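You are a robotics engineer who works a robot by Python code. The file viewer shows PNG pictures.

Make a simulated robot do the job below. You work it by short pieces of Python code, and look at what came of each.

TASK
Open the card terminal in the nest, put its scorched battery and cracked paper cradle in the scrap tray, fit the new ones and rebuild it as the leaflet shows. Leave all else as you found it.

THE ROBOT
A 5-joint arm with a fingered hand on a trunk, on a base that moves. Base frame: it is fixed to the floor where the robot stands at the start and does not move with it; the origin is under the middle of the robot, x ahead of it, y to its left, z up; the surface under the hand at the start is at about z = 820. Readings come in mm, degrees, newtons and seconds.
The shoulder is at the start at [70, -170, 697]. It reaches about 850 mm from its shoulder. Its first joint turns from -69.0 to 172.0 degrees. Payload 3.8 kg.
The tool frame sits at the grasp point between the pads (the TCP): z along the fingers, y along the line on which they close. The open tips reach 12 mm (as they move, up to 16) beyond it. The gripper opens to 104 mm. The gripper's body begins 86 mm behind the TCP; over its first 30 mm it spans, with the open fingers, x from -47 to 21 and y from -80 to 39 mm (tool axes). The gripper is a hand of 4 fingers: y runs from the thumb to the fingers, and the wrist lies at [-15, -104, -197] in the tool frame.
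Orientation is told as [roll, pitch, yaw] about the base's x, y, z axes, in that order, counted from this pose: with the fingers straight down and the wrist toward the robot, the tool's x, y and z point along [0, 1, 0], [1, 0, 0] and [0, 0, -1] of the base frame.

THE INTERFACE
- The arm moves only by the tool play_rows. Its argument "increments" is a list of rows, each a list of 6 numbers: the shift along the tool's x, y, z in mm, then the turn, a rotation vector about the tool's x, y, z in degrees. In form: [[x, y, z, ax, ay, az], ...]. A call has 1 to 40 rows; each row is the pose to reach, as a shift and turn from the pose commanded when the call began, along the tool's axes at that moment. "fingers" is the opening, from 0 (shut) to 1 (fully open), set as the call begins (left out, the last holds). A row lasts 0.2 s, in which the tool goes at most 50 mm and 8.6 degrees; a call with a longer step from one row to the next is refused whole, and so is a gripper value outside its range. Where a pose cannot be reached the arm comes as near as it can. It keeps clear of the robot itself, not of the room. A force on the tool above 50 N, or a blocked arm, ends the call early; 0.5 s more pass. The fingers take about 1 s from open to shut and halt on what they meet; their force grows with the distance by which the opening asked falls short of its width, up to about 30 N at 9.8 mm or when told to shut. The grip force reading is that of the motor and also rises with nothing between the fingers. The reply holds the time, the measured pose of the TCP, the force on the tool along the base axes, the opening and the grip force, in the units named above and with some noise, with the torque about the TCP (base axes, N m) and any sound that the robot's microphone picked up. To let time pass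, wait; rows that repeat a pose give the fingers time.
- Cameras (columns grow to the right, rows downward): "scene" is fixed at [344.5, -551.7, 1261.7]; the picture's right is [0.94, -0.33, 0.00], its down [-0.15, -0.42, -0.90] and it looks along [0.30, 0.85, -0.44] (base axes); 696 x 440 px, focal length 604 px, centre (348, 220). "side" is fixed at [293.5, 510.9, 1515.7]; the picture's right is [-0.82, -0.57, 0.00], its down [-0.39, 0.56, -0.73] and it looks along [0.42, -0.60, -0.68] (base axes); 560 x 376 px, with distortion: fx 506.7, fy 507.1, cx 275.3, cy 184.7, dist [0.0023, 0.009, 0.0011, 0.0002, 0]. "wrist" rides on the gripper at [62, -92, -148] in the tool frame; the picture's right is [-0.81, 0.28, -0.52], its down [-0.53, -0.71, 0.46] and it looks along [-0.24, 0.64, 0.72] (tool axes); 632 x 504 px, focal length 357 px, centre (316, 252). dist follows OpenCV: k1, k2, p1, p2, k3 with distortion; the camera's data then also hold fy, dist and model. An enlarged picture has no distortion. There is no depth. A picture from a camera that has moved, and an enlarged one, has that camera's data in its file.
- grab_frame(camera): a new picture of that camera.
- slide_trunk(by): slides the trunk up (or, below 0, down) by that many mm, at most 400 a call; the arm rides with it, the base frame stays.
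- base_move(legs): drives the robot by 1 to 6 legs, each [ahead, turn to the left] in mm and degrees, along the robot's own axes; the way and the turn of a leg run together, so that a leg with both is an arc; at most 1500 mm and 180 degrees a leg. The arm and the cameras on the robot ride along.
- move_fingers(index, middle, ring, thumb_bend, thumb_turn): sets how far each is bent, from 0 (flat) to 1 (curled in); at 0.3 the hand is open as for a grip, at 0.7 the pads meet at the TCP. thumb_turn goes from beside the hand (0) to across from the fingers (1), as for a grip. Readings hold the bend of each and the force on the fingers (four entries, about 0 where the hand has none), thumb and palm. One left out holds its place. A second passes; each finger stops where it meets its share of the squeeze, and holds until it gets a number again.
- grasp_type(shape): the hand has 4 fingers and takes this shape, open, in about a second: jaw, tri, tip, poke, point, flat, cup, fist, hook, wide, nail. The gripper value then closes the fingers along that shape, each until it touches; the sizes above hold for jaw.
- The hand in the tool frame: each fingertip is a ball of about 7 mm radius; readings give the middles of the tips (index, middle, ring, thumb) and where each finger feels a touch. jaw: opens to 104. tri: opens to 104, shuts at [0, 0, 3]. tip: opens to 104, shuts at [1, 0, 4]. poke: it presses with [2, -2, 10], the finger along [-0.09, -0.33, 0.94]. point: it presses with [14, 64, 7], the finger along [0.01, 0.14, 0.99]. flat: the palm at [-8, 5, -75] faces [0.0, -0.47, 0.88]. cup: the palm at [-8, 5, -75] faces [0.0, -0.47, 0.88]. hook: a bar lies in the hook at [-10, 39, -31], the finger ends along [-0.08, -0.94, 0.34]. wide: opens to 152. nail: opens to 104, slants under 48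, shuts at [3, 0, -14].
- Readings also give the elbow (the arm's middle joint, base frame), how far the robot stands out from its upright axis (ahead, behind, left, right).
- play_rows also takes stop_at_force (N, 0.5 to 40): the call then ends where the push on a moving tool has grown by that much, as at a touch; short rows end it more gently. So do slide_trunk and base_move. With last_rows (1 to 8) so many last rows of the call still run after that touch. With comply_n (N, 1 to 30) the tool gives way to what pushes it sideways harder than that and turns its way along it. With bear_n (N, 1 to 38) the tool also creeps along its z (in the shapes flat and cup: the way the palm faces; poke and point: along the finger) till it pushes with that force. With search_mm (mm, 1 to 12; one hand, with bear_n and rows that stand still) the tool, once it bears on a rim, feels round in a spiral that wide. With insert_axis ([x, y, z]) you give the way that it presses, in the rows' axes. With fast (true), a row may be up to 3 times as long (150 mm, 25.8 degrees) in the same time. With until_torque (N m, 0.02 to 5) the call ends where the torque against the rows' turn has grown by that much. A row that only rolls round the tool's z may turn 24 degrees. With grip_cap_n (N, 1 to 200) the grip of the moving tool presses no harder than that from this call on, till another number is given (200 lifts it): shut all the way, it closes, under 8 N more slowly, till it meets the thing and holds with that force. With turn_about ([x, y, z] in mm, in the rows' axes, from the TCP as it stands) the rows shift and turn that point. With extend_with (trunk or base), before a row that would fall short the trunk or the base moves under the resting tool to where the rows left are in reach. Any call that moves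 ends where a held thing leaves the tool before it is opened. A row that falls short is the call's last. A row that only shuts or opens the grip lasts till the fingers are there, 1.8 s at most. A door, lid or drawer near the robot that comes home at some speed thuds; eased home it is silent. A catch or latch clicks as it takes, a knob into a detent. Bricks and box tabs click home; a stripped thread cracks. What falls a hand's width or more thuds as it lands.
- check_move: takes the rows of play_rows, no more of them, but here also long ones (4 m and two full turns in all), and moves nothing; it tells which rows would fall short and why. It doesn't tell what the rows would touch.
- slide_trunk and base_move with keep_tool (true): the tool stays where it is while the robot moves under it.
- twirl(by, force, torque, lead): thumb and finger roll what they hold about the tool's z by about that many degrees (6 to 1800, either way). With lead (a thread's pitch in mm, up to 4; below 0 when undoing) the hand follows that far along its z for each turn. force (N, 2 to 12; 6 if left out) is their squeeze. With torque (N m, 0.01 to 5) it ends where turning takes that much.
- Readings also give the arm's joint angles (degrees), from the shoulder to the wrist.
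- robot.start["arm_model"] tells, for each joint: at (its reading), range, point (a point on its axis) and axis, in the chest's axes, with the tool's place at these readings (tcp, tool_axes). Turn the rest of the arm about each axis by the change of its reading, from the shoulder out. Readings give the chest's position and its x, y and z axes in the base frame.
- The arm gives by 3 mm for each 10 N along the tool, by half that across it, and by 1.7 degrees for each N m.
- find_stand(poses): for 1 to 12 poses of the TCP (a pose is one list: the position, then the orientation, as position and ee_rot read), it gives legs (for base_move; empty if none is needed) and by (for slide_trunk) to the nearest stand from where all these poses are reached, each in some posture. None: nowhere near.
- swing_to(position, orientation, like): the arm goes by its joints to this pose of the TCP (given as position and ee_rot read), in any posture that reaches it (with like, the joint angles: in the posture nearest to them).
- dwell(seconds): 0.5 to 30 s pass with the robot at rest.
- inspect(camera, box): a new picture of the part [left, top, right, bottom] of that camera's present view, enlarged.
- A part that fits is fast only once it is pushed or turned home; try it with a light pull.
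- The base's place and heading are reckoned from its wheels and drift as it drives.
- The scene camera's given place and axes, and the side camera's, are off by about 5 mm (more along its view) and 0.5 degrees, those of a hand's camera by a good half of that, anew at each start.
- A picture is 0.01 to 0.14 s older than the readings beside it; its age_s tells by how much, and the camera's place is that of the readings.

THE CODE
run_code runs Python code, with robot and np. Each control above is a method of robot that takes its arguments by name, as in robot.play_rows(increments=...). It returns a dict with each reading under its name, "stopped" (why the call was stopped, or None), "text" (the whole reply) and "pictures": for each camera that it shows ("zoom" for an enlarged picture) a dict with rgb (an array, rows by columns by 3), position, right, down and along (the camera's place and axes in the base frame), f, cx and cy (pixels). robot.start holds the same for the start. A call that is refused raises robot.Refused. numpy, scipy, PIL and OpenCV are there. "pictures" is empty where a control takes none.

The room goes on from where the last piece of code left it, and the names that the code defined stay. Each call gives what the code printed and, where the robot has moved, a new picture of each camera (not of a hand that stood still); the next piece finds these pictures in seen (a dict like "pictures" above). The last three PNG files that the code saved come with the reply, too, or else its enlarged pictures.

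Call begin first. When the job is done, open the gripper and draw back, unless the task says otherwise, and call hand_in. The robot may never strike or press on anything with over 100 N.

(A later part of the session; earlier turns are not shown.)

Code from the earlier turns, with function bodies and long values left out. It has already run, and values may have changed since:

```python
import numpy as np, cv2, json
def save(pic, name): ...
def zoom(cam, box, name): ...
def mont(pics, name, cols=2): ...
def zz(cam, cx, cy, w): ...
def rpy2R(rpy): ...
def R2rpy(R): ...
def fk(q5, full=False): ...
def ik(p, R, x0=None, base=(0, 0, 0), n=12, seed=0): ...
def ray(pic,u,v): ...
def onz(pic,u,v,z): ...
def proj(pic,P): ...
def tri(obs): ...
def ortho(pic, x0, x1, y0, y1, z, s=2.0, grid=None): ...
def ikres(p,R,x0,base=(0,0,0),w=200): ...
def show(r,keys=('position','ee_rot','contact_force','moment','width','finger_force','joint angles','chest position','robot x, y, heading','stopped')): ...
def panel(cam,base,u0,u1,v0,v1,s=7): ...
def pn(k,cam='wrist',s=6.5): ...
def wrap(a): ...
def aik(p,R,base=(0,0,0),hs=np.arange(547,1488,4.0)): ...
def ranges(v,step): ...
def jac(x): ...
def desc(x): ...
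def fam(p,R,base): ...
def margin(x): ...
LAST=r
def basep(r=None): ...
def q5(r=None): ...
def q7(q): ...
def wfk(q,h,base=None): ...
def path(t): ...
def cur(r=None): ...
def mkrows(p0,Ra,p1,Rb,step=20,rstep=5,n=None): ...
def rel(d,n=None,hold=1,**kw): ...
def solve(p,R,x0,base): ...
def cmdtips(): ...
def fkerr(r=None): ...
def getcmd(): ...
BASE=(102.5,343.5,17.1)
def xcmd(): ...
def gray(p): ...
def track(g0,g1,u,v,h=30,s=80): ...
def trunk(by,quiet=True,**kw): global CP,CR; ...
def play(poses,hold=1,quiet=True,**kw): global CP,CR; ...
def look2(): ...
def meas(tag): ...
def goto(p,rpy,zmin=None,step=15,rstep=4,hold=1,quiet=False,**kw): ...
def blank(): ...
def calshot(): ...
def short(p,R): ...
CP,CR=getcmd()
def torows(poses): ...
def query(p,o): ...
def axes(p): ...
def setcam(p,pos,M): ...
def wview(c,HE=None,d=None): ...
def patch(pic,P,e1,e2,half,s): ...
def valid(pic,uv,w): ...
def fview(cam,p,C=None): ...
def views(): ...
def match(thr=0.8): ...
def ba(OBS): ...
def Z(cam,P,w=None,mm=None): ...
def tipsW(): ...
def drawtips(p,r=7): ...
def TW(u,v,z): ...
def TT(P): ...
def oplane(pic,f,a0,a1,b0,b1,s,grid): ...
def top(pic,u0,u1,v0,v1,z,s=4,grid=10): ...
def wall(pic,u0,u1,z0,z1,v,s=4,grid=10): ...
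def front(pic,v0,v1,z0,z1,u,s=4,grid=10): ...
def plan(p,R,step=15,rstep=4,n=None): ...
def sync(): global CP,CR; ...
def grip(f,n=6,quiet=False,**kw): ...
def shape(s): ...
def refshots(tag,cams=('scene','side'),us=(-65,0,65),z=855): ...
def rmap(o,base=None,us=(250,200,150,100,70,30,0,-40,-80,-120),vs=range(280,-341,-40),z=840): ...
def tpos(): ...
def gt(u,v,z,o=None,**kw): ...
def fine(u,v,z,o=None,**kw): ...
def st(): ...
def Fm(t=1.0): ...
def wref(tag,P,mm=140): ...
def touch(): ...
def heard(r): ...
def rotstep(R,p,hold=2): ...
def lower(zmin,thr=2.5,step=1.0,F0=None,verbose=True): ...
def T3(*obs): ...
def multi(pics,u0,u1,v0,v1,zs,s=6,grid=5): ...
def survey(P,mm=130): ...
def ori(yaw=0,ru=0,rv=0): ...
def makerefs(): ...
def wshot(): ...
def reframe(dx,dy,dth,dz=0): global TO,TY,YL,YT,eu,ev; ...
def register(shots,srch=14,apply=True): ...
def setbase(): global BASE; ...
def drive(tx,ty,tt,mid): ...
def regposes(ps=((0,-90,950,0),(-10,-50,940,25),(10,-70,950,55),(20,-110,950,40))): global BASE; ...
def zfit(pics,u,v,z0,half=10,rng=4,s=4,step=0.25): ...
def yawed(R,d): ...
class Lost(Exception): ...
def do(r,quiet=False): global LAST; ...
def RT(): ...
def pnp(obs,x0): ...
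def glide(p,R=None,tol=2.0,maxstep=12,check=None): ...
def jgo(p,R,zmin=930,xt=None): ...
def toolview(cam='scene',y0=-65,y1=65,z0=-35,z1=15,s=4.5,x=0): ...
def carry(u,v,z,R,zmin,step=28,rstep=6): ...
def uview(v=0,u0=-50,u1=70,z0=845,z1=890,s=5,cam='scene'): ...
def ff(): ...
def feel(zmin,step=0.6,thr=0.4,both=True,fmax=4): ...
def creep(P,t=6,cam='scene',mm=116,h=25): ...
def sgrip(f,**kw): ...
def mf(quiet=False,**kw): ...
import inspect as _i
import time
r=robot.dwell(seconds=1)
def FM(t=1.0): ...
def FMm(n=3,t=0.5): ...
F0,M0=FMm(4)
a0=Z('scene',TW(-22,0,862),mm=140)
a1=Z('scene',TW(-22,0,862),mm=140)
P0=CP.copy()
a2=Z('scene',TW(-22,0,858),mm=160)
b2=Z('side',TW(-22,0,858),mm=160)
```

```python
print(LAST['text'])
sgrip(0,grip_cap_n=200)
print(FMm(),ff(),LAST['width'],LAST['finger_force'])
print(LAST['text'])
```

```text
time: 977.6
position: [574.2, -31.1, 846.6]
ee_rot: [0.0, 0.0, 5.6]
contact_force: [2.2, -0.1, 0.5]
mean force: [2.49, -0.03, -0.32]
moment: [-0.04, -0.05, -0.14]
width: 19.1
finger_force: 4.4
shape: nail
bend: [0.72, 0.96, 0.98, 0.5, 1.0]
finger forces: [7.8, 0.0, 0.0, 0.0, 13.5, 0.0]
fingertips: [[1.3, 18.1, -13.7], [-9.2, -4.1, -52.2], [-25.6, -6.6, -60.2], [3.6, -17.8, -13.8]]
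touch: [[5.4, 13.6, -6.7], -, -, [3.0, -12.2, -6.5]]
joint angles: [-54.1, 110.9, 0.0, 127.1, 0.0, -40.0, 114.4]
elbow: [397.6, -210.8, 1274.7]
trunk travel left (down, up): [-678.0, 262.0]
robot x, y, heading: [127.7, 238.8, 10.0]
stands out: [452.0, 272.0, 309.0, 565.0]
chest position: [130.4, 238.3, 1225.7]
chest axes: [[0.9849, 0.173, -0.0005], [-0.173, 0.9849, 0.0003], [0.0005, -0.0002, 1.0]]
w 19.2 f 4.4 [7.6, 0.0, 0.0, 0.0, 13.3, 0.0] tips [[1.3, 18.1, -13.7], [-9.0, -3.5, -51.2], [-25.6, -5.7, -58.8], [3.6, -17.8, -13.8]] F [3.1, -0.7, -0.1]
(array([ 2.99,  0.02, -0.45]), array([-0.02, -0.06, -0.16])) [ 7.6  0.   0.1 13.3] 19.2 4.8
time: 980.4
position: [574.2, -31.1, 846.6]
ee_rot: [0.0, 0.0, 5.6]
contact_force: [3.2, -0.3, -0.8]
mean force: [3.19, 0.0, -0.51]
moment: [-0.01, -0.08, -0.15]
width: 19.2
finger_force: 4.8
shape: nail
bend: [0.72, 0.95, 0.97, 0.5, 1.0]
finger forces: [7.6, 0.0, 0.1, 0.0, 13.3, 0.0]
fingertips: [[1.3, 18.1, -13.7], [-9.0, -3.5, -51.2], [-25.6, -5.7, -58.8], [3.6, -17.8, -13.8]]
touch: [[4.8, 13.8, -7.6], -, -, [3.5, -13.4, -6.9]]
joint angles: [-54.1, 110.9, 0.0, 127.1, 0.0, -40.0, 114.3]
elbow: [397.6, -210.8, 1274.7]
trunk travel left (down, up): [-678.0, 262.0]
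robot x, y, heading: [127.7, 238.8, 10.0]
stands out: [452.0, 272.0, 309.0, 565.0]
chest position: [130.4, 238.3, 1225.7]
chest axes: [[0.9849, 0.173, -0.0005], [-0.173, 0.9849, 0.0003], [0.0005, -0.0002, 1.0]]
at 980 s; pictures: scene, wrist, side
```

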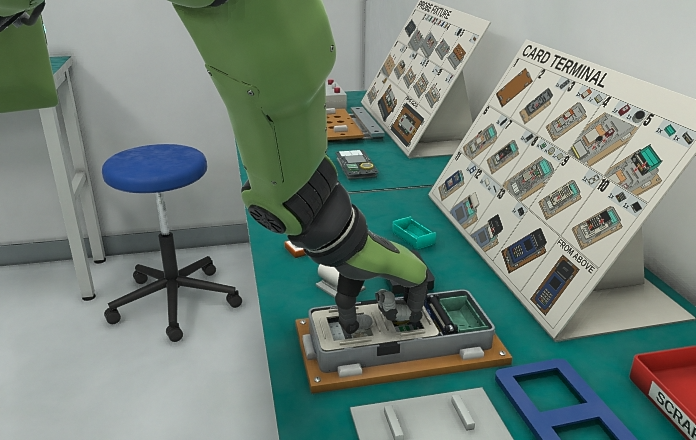

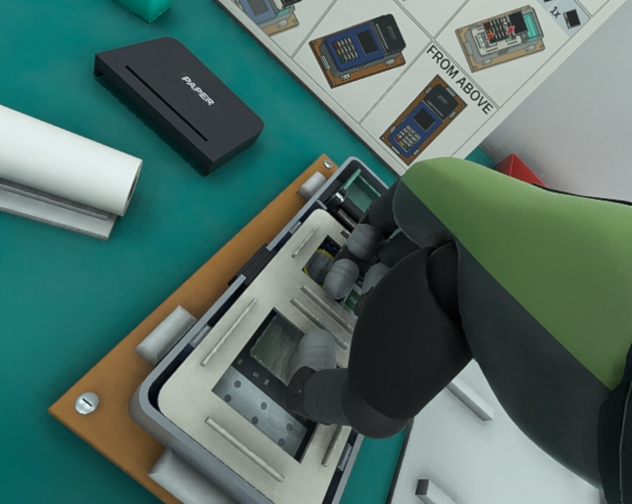

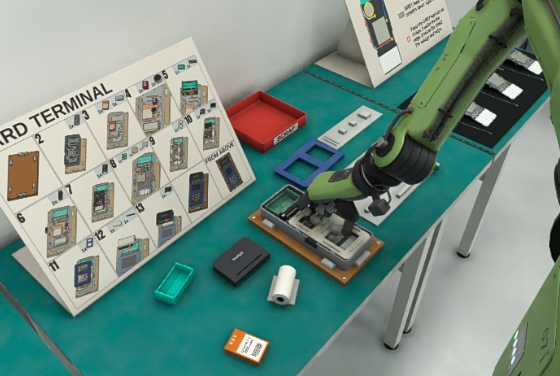

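```python
rotstep(ori(6),P0); rotstep(ori(0),P0)
sgrip(0.27,grip_cap_n=8)
fine(-21.9,-1.6,846,ori(0),zmin=845)
for i in range(7):
    trunk(-0.5)
    f=ff(); print(round(CP[2],1),f,touch())
    if max(f)>1.0: break
print(FMm())
a2=Z('scene',TW(-40,0,856),mm=60)
b2=Z('side',TW(-5,0,856),mm=60)
c2=Z('side',TW(-45,0,856),mm=60)
mont([a2,b2,c2],'z1.png',2); st()
```

```text
w 27.8 f 0.0 [0.0, 0.1, 0.0, 0.1, 0.0, 0.0] tips [[2.2, 20.2, -13.5], [-9.2, -3.9, -48.0], [-25.1, -7.1, -55.7], [1.6, -21.8, -15.1]] F [-0.6, -0.3, 0.2]
T cmd [-21.85  -1.67 846.16] [ 0.02 -0.05 -6.27] read [-22.19  -1.61 846.2 ] [0.1, 0.1, -6.3] F [-0.4, 0.6, -0.7] w 27.8 
845.7 [0.  0.  0.1 0.1] -
845.2 [0.  0.  0.1 0. ] -
844.7 [0.  0.  0.  0.1] -
844.2 [1. 0. 0. 0.]  [[5.6, 21.2, -6.1], -, -, -]
843.7 [0.9 0.  0.1 0. ]  [[6.5, 20.2, -7.0], -, -, -]
843.2 [1.4 0.  0.  0. ]  [[6.1, 20.0, -7.8], -, -, -]
(array([ 0.39, -0.23,  2.23]), array([ 0.04, -0.06, -0.01]))
T cmd [-21.85  -1.67 843.16] [ 0.02 -0.05 -6.27] read [-21.31  -2.32 843.8 ] [0.1, 0.0, -6.3] F [0.1, -0.3, 2.5] w 28.1
at 991 s; pictures: scene, wrist, side, z1.png
```

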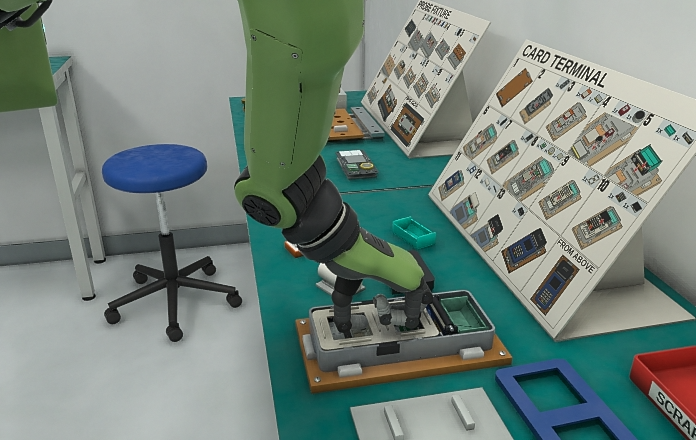

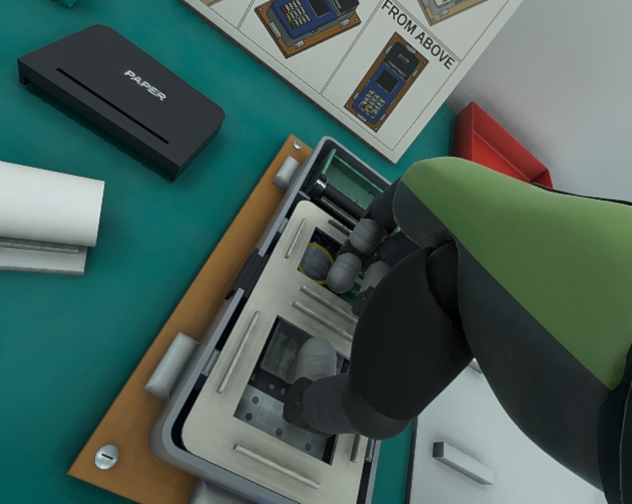

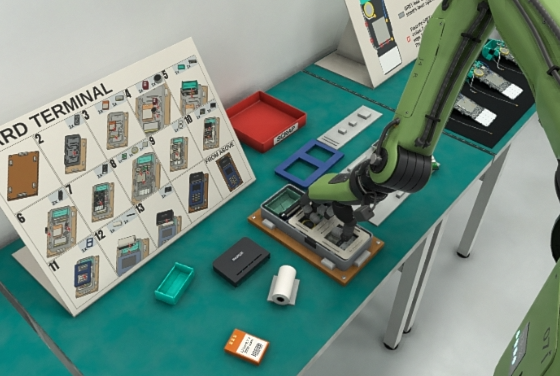

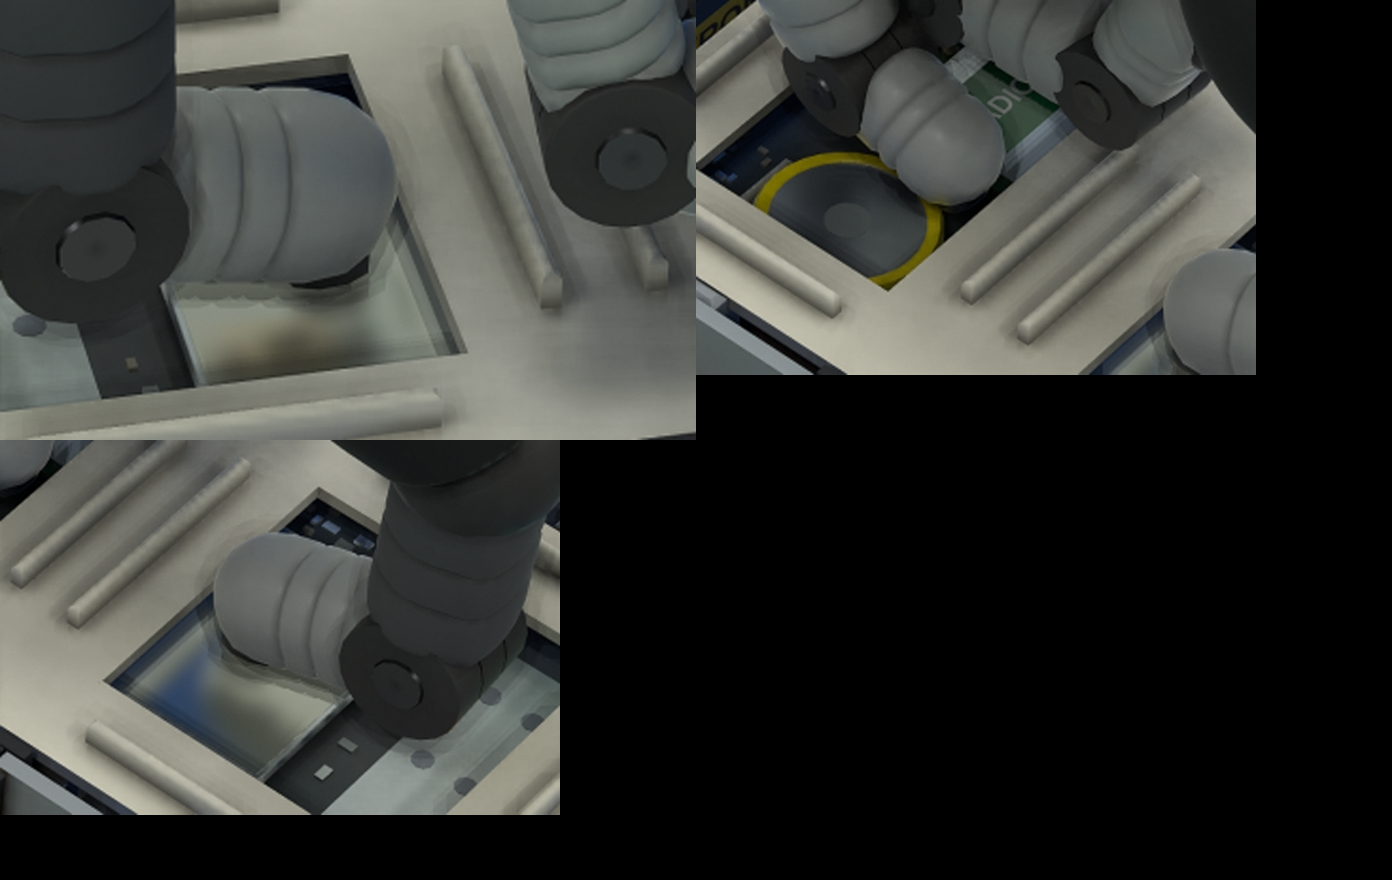

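```python
trunk(1.2)
rotstep(ori(0,0,-2),TW(-21.9,-2.4,844.2))
print(ff(),touch()); st()
sgrip(0,grip_cap_n=8)
print(FMm(),ff(),touch(),LAST['width'],LAST['finger_force'])
a2=Z('scene',TW(-40,0,856),mm=60)
b2=Z('side',TW(-5,0,856),mm=60)
mont([a2,b2],'z1.png',2)
```

```text
[0.  0.  0.  0.1] -
T cmd [-21.9  -2.4 844.2] [-0.   -2.   -6.27] read [-21.62  -2.25 844.  ] [-0.3, -1.7, -6.3] F [-0.4, 0.7, -0.6] w 28.5 
w 21.4 f 4.9 [7.9, 0.0, 0.0, 0.1, 5.2, 0.1] tips [[3.1, 17.7, -14.5], [-7.9, -4.6, -54.5], [-25.6, -5.2, -61.3], [2.8, -17.8, -16.5]] F [0.9, -0.8, 3.3]
(array([ 1.26, -1.19,  3.82]), array([0.02, 0.03, 0.01])) [9.3 0.  0.  5.9]  [[1.4, 13.5, -10.3], -, -, [3.1, -12.7, -11.7]] 21.1 5.0
at 997 s; pictures: scene, wrist, side, z1.png
```

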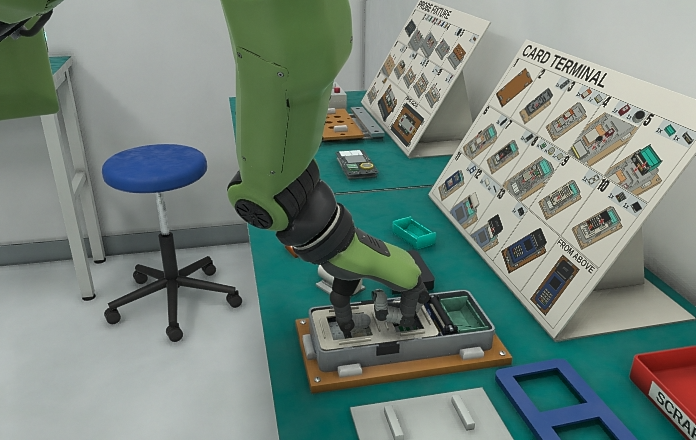

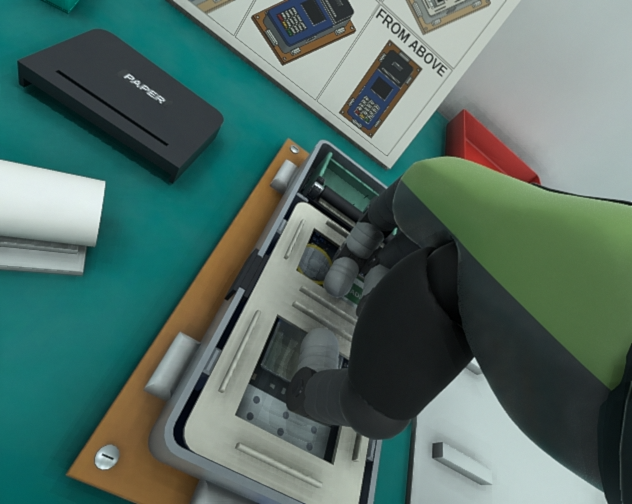

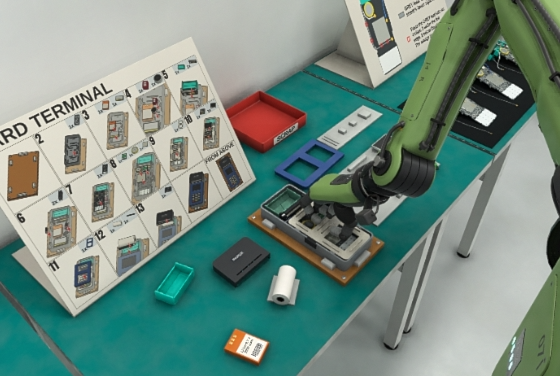

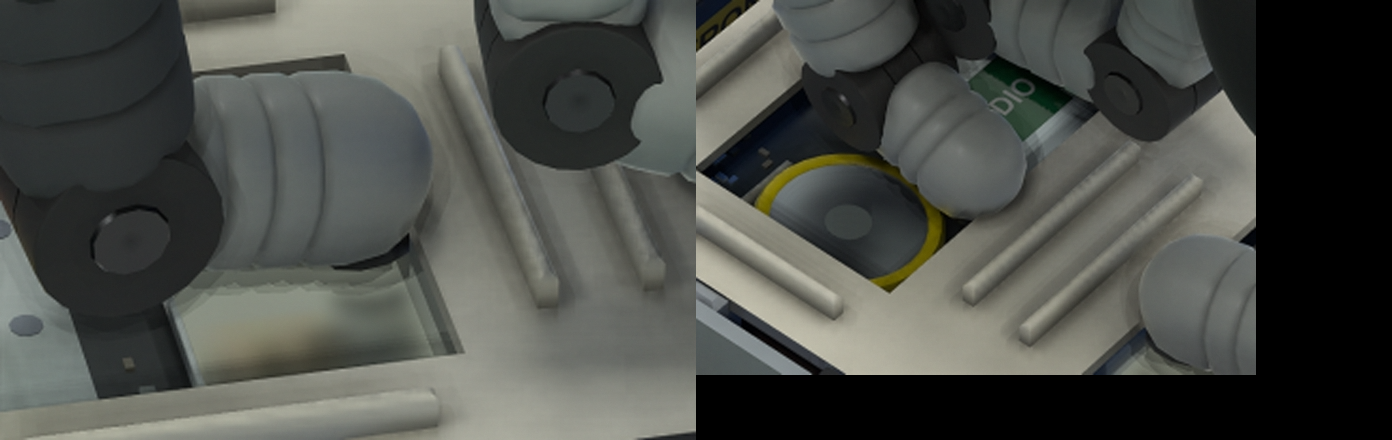

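```python
sgrip(0.29,grip_cap_n=8)
trunk(30); st()
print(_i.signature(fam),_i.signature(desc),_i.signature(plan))
for rv in (10,5,0,-10,-20,-30):
    r=fam(TW(-88,0,858),ori(0,0,rv),BASE)
    print(rv,r)
```

```text
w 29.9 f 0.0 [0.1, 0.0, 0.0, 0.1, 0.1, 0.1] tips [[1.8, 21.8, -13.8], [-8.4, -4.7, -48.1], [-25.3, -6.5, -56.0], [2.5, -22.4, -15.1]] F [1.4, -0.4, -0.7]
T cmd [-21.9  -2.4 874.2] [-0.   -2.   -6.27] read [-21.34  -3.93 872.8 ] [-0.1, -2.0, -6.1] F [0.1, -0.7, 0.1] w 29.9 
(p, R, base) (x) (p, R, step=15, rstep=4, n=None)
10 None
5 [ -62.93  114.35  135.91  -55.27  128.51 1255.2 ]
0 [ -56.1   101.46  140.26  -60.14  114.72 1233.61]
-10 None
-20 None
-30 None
at 1000 s; pictures: scene, wrist, side
```

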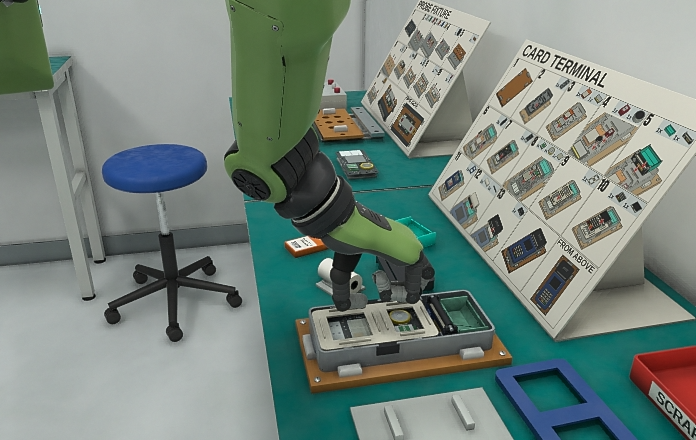

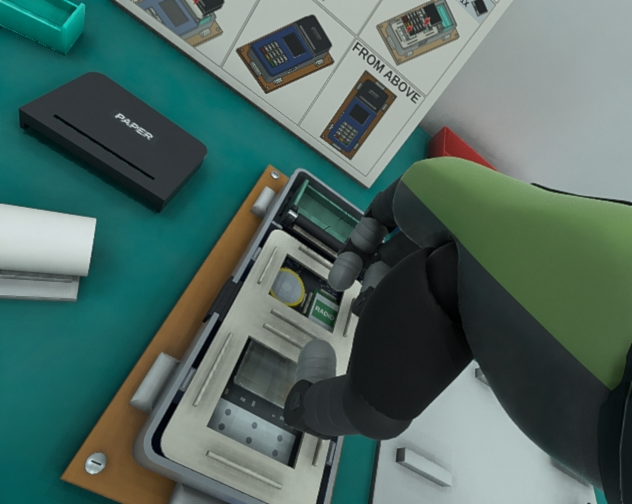

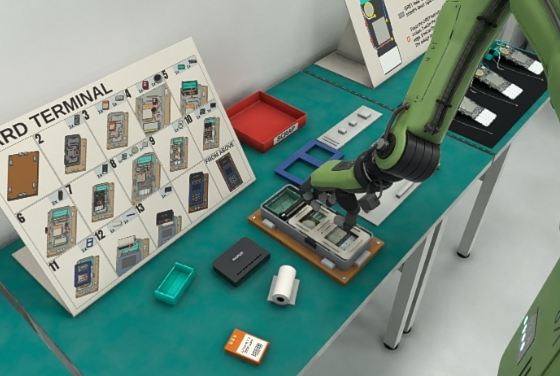

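```python
am=robot.start['arm_model']; print(am)
def rng(P,yaw,ru,base,lo=-35,hi=20):
    ok=[rv for rv in range(lo,hi+1,1) if fam(P,ori(yaw,ru,rv),base) is not None]
    return (min(ok),max(ok),len(ok)) if ok else None
t=time.time()
for yaw in (-10,0,10):
    print(yaw,[ (ru,rng(TW(-88,0,858),yaw,ru,BASE)) for ru in (-10,0,10)])
print(time.time()-t)
for rv in (-2,-4,-6,-8): print(rv,fam(TW(-88,0,858),ori(0,0,rv),BASE))
```

```text
{'at': [126.98, -14.83, 0.0, 18.01, 0.0, -107.99, 14.83], 'range': [[-66.0, 170.0], [-23.0, 147.0], [0.0, 0.0], [2.0, 144.0], [0.0, 0.0], [-115.0, 115.0], [-172.0, 172.0]], 'point': [[70.0, -100.4, 0.1], [70.0, -169.5, 0.1], [148.6, -143.5, 59.3], [314.3, -82.6, 221.2], [388.1, -58.2, 276.6], [493.8, -11.2, 430.8], [526.9, -11.2, 386.8]], 'axis': [[0.0, -1.0, 0.0001], [0.6016, -0.0001, -0.7988], [0.0, 0.0, 0.0], [0.2045, -0.9667, 0.1541], [0.0, 0.0, 0.0], [0.2045, -0.9667, 0.1541], [0.6018, 0.0, -0.7987]], 'slides': [False, False, False, False, False, False, False], 'tcp': [598.2, 3.8, 233.5], 'tool_axes': [[0.0, 1.0, 0.0], [1.0, 0.0, 0.0], [0.0, 0.0, -1.0]]}
-10 [(-10, None), (0, (-7, 0, 5)), (10, (-6, 9, 16))]
0 [(-10, None), (0, (-6, 7, 14)), (10, (-7, 16, 24))]
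10 [(-10, (-8, 3, 7)), (0, (-8, 12, 21)), (10, (-9, 20, 30))]
0.3604135513305664
-2 [ -52.97   94.63  141.47  -61.63  107.45 1228.  ]
-4 [ -49.35   85.7   142.02  -62.62   98.02 1226.58]
-6 [ -44.04   69.69  140.16  -61.89   81.32 1241.04]
-8 None
at 1000 s; pictures: none, as the robot has not moved
```

```python
P=TW(-88,0,858)
res=[]
for x in (-20,30,80,130):
  for y in (60,120,180,240,300):
    row=[]
    for h in (-20,-10,0,10,20,30):
        row.append(rng(P,0,0,(x,y,h),-30,16))
    print(x,y,[None if r is None else r[:2] for r in row])
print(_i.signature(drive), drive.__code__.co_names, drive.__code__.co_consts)
print(P)
```

```text
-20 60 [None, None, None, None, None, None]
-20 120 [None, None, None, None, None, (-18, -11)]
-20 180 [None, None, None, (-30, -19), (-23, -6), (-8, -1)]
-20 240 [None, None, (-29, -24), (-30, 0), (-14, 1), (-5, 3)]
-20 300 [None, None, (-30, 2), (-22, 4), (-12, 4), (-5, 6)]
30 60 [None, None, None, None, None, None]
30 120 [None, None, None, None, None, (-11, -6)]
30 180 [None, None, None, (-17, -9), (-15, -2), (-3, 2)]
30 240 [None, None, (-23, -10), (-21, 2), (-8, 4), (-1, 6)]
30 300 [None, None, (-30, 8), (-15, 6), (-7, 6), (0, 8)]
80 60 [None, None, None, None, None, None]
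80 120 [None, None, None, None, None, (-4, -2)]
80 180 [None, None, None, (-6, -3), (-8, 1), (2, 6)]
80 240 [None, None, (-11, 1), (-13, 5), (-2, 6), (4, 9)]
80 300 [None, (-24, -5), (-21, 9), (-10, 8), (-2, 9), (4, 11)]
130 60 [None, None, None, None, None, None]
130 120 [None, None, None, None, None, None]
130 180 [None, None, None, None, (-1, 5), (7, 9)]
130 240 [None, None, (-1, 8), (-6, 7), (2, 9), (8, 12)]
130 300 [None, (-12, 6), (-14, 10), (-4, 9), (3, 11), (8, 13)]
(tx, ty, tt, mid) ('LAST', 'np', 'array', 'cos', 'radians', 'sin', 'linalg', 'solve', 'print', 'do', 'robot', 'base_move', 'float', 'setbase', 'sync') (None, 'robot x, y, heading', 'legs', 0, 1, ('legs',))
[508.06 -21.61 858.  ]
at 1000 s; pictures: none, as the robot has not moved
```

```python
trunk(25)
shape('tri')
grip(0.25,grip_cap_n=20)
gt(-88,2,885,ori(0,0,4),zmin=880)
fine(-88,2,872,ori(0,0,4),zmin=870)
a=Z('scene',TW(-85,0,860),mm=100); b=Z('side',TW(-85,0,860),mm=100)
mont([a,b],'z1.png',2)
print(LAST['fingertips'], fam(CP,CR,BASE))
```

```text
w 27.1 f 0.1 [0.1, 0.0, 0.1, 0.0, 0.0, 0.0] tips [[9.1, 19.6, 4.2], [-8.9, 19.9, 4.4], [-25.3, -6.5, -56.0], [-0.5, -21.2, 3.5]] F [0.3, 0.6, -0.4]
T cmd [-88.01   1.86 872.  ] [ 0.01  4.04 -6.27] read [-87.83   1.54 871.8 ] [-0.2, 4.0, -6.2] F [-0.7, 0.1, 0.6] w 27.1 
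[[9.1, 19.6, 4.2], [-8.9, 19.9, 4.4], [-25.3, -6.5, -56.0], [-0.5, -21.2, 3.5]] [ -61.83  112.98  137.12  -56.62  127.   1263.41]
at 1010 s; pictures: scene, wrist, side, z1.png
```

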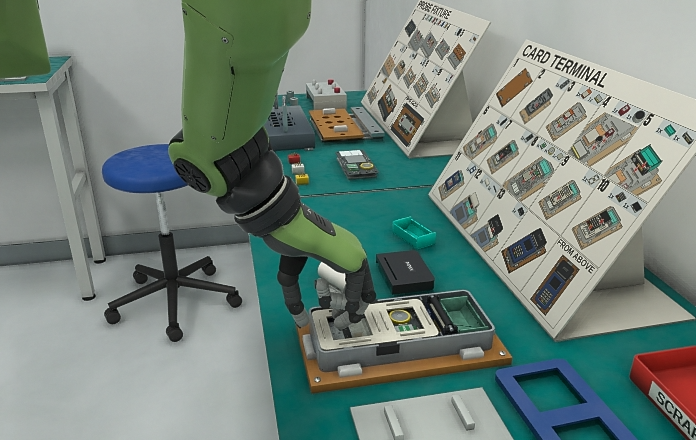

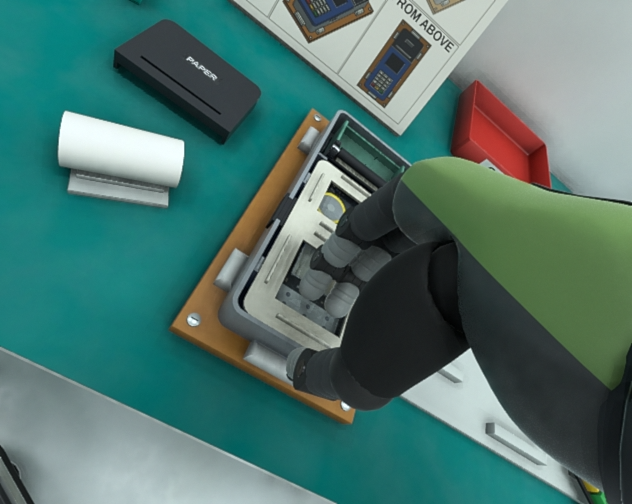

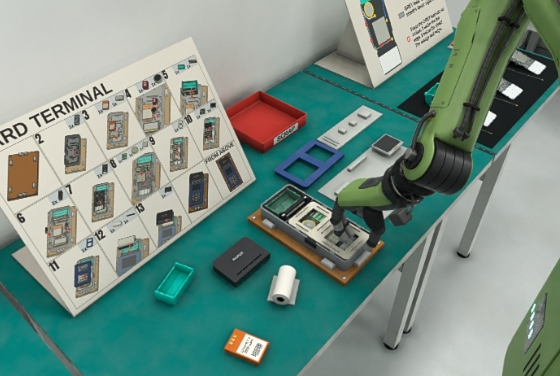

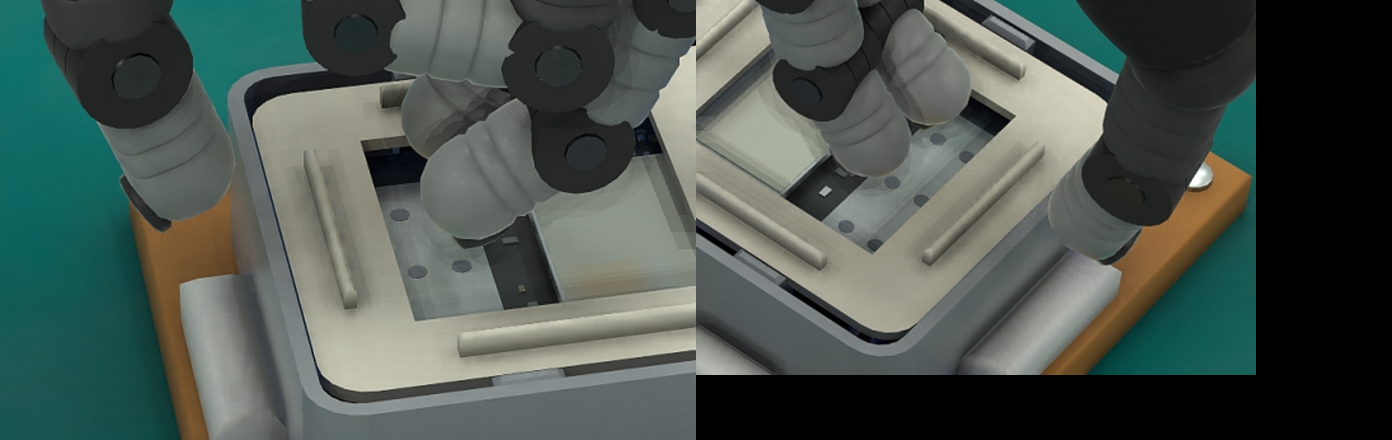

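```python
fine(-88,0.4,866,ori(0,0,4),zmin=865)
for i in range(12):
    trunk(-0.7)
    f=ff(); print(round(CP[2],1),f,touch())
    if max(f)>0.8: break
a=Z('scene',TW(-85,0,856),mm=80); b=Z('side',TW(-85,0,856),mm=80)
mont([a,b],'z1.png',2)
```

```text
T cmd [-87.87   0.28 866.  ] [-0.01  4.   -6.27] read [-87.44  -0.23 864.5 ] [-0.2, 4.0, -6.2] F [-0.4, -0.4, 0.4] w 27.1 
865.3 [0. 0. 0. 0.] -
864.6 [0.1 0.  0.  0. ] -
863.9 [0.  0.1 0.1 0.1] -
863.2 [0.  0.  0.1 0. ] -
862.5 [0.  0.  0.2 0.1] -
861.8 [0. 0. 0. 0.] -
861.1 [0.  0.1 0.1 0. ] -
860.4 [0.  0.  0.1 0. ] -
859.7 [0.5 0.3 0.  0. ]  [[9.9, 21.8, 11.3], -, -, -]
859.0 [4.4 0.  0.  0. ]  [[7.9, 21.1, 11.5], -, -, -]
at 1017 s; pictures: scene, wrist, side, z1.png
```

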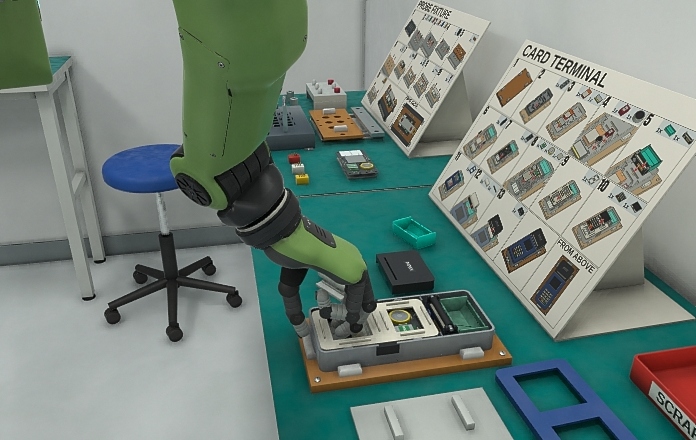

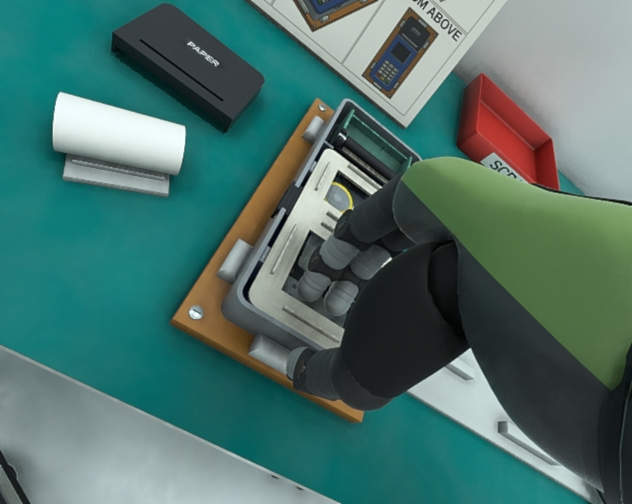

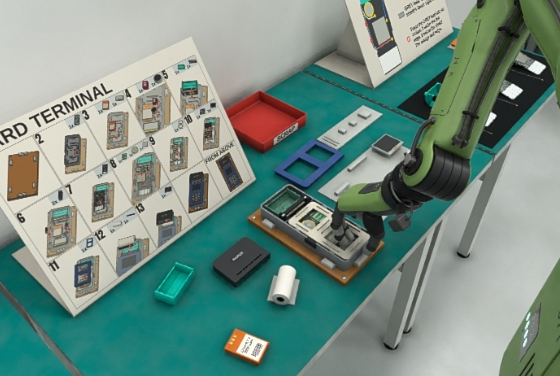

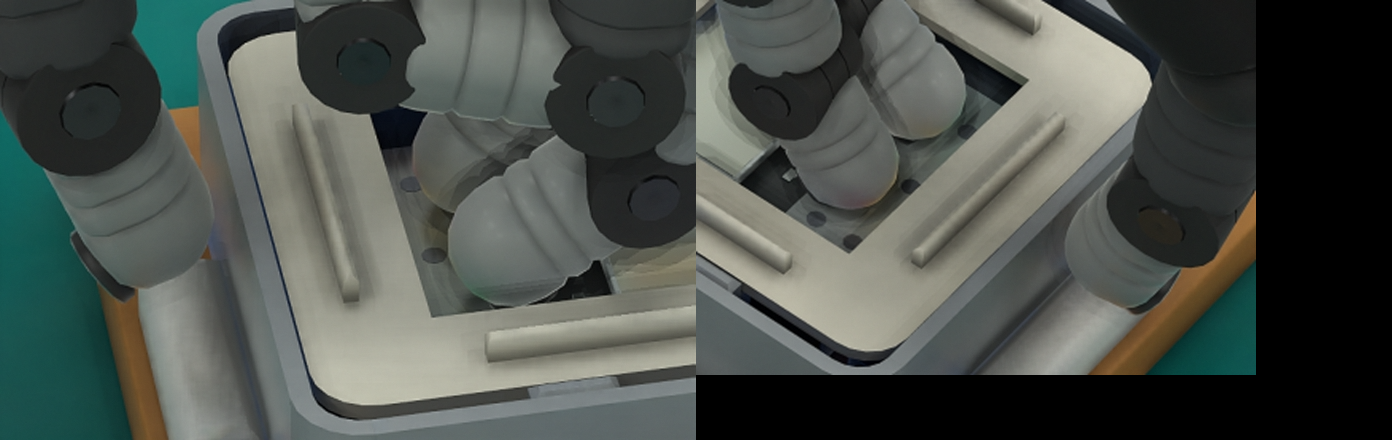

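```python
trunk(0.9)
sgrip(0,grip_cap_n=18)
print(FMm(),ff(),touch(),LAST['width'],LAST['finger_force'])
P0=CP.copy(); R0=CR.copy()
PIV=TW(-97,0,856)
loc=R0.T@(PIV-P0)
def pry(rv,dz=0,du=0):
    R=ori(0,0,rv); p=PIV+(TW(du,0,dz)-TW(0,0,0))-R@loc
    rotstep(R,p); h=heard(LAST)
    print(rv,TT(CP).round(1),FMm(2),ff(),touch(),LAST['width'],LAST['finger_force'],h)
for rv in (2,0,-2):
    pry(rv)
a=Z('scene',TW(-75,0,856),mm=100); b=Z('side',TW(-75,0,856),mm=100)
mont([a,b],'z1.png',2)
```

```text
>> heard: pop
w 13.2 f 17.6 [9.0, 8.6, 0.1, 0.0, 15.4, 0.0] tips [[8.6, 12.5, 4.0], [-8.0, 11.8, 3.2], [-25.2, -3.3, -65.5], [-0.2, -12.9, 2.2]] F [0.8, -1.8, 6.6]
(array([ 2.72, -2.58, 13.09]), array([-0.03,  0.05, -0.02])) [1.9 5.1 0.1 5.1]  [[8.4, 7.0, 8.0], [-8.2, 8.3, 9.2], -, [-2.9, -8.4, 8.4]] 12.5 8.1
Traceback (most recent call last):
  File "code104", line 12, in <module>
    pry(rv)
    ~~~^^^^
  File "code104", line 9, in pry
    rotstep(R,p); h=heard(LAST)
    ~~~~~~~^^^^^
  File "code43", line 8, in rotstep
    pl=plan(p,R,n=1); dz=p[2]-pl[-1][0][2]; hs=[]
  File "code29", line 29, in plan
    if x is None or (x[:5]<LO-1).any() or (x[:5]>HI+1).any(): raise Exception('unreachable at %s %s %s'%(pk,R2rpy(Rk),x))
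                                                              ^^^^^^^^^^^^^^^^^^^^^^^^^^^^^^^^^^^^^^^^^^^^^^^^^^^^^^^^^^^
Exception: unreachable at [508.22 -22.35 859.9 ] [ 0.    2.   -6.27] [ -68.96  124.06  134.43  -58.41  144.31 1270.29]
at 1022 s; pictures: scene, wrist, side
```

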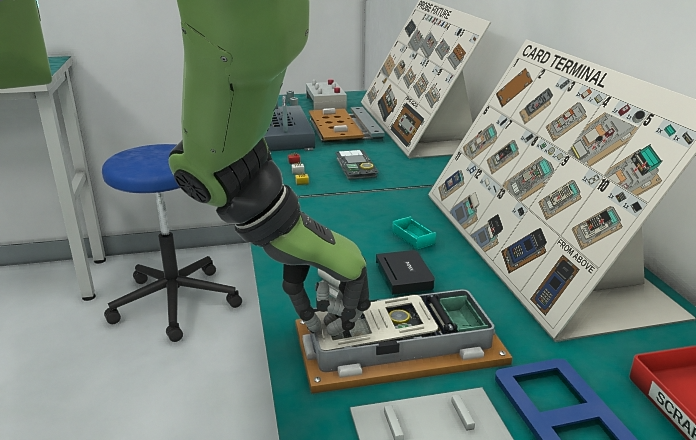

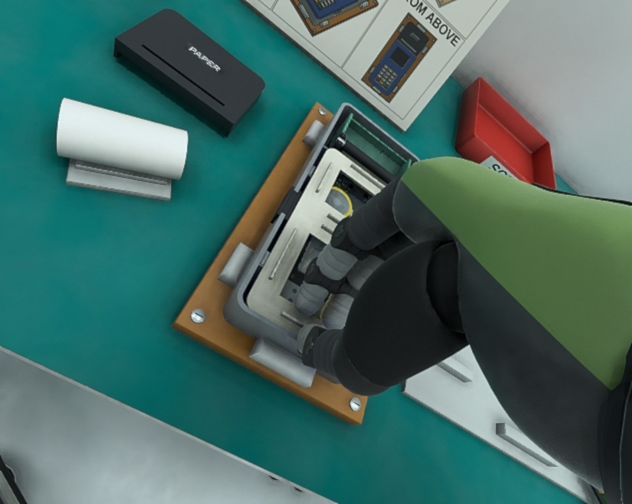

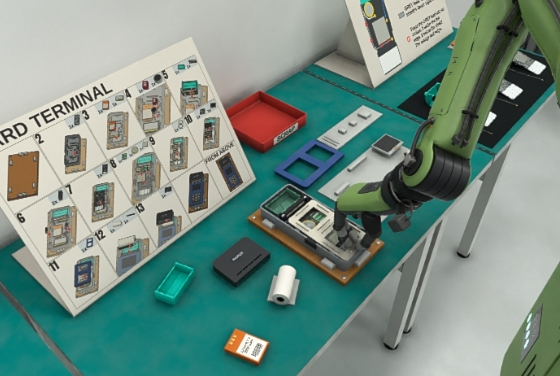

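```python
r=robot.dwell(seconds=0.5); print(r['text'])
a=Z('scene',TW(-75,0,856),mm=100); b=Z('side',TW(-75,0,856),mm=100)
c=Z('scene',TW(0,0,856),mm=130); d=Z('side',TW(0,0,856),mm=130)
mont([a,b,c,d],'z1.png',2)
```

```text
time: 1024.8
position: [508.4, -20.8, 862.8]
ee_rot: [-0.4, 3.6, -6.3]
contact_force: [-0.3, -0.5, 16.1]
mean force: [2.6, -0.11, 15.54]
moment: [-0.11, -0.01, 0.01]
width: 10.9
finger_force: 18.3
shape: tri
bend: [0.72, 0.68, 1.0, 0.66, 1.0]
finger forces: [1.5, 21.3, 0.0, 0.1, 19.4, 0.1]
fingertips: [[6.9, 4.3, 0.8], [-8.5, 10.5, 3.5], [-25.3, -3.7, -66.0], [-1.0, -7.8, 0.3]]
touch: [[6.4, -1.4, 3.5], [-7.9, 8.1, 8.9], -, [-4.0, -7.9, 8.1]]
joint angles: [-61.7, 113.1, 0.0, 137.4, 0.0, -57.2, 127.0]
elbow: [410.4, -201.9, 1290.0]
trunk travel left (down, up): [-704.0, 236.0]
robot x, y, heading: [127.6, 238.8, 10.0]
stands out: [380.0, 272.0, 309.0, 560.0]
chest position: [127.7, 239.4, 1250.7]
chest axes: [[0.9849, 0.173, 0.0007], [-0.173, 0.9849, -0.0007], [-0.0008, 0.0005, 1.0]]
at 1025 s; pictures: scene, wrist, side, z1.png
```

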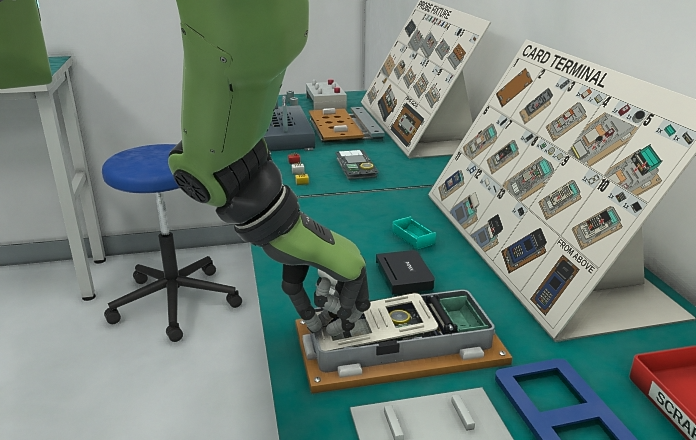

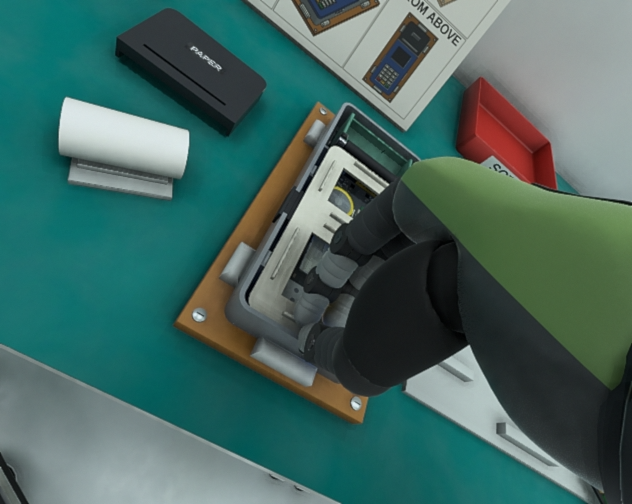

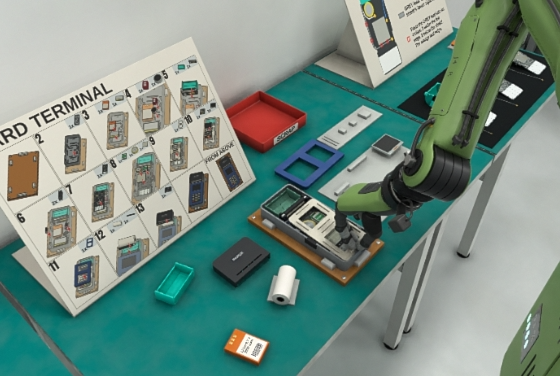

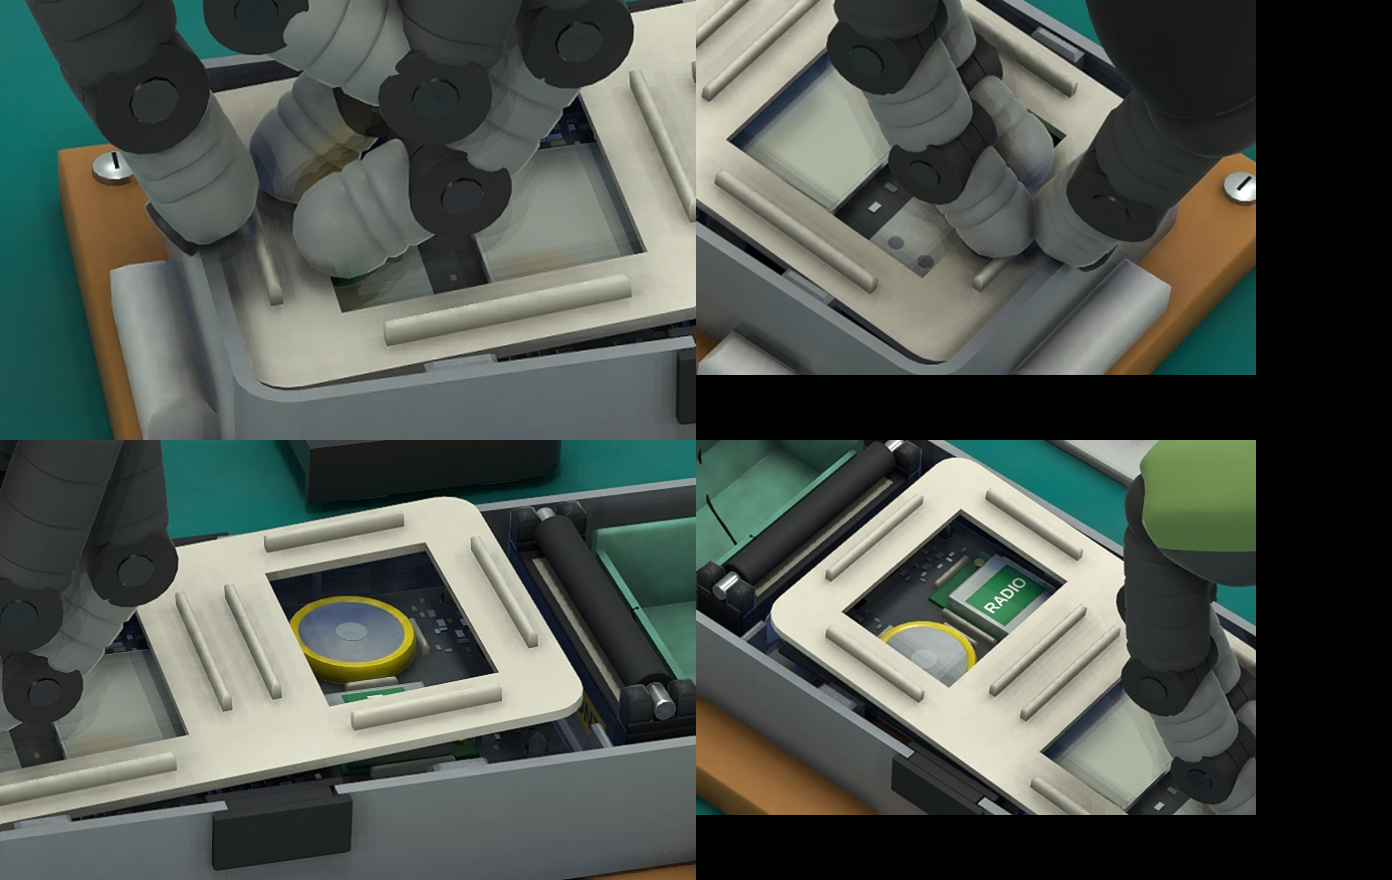

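```python
try: mf(thumb_bend=0.52)
except Lost as e: print('note',e)
print(FMm(2),ff(),touch(),LAST['fingertips']); st()
a=Z('scene',TW(-75,0,856),mm=100); b=Z('side',TW(-75,0,856),mm=100)
c=Z('scene',TW(0,0,856),mm=130); d=Z('side',TW(0,0,856),mm=130)
mont([a,b,c,d],'z1.png',2)
```

```text
{'thumb_bend': 0.52} [0.72, 0.69, 1.0, 0.58, 1.0] [[7.2, 3.2, 0.5], [-9.1, 11.4, 2.1], [-25.3, -3.7, -66.0], [-2.9, -26.0, 1.4]] [0.7 9.2 0.1 0.1]
(array([2.48, 0.04, 5.66]), array([-0.06, -0.06,  0.01])) [0.9 6.4 0.  0. ]  [[4.8, 0.9, 8.0], [-9.0, 7.9, 6.8], -, -] [[7.2, 3.2, 0.5], [-9.1, 11.4, 2.1], [-25.3, -3.7, -66.0], [-2.4, -24.8, 2.1]]
T cmd [-87.87   0.28 859.9 ] [0. 0. 0.] read [-87.84   0.73 860.8 ] [-0.1, 3.7, -6.2] F [2.4, 0.1, 6.2] w 14.5
at 1030 s; pictures: scene, wrist, side, z1.png
```

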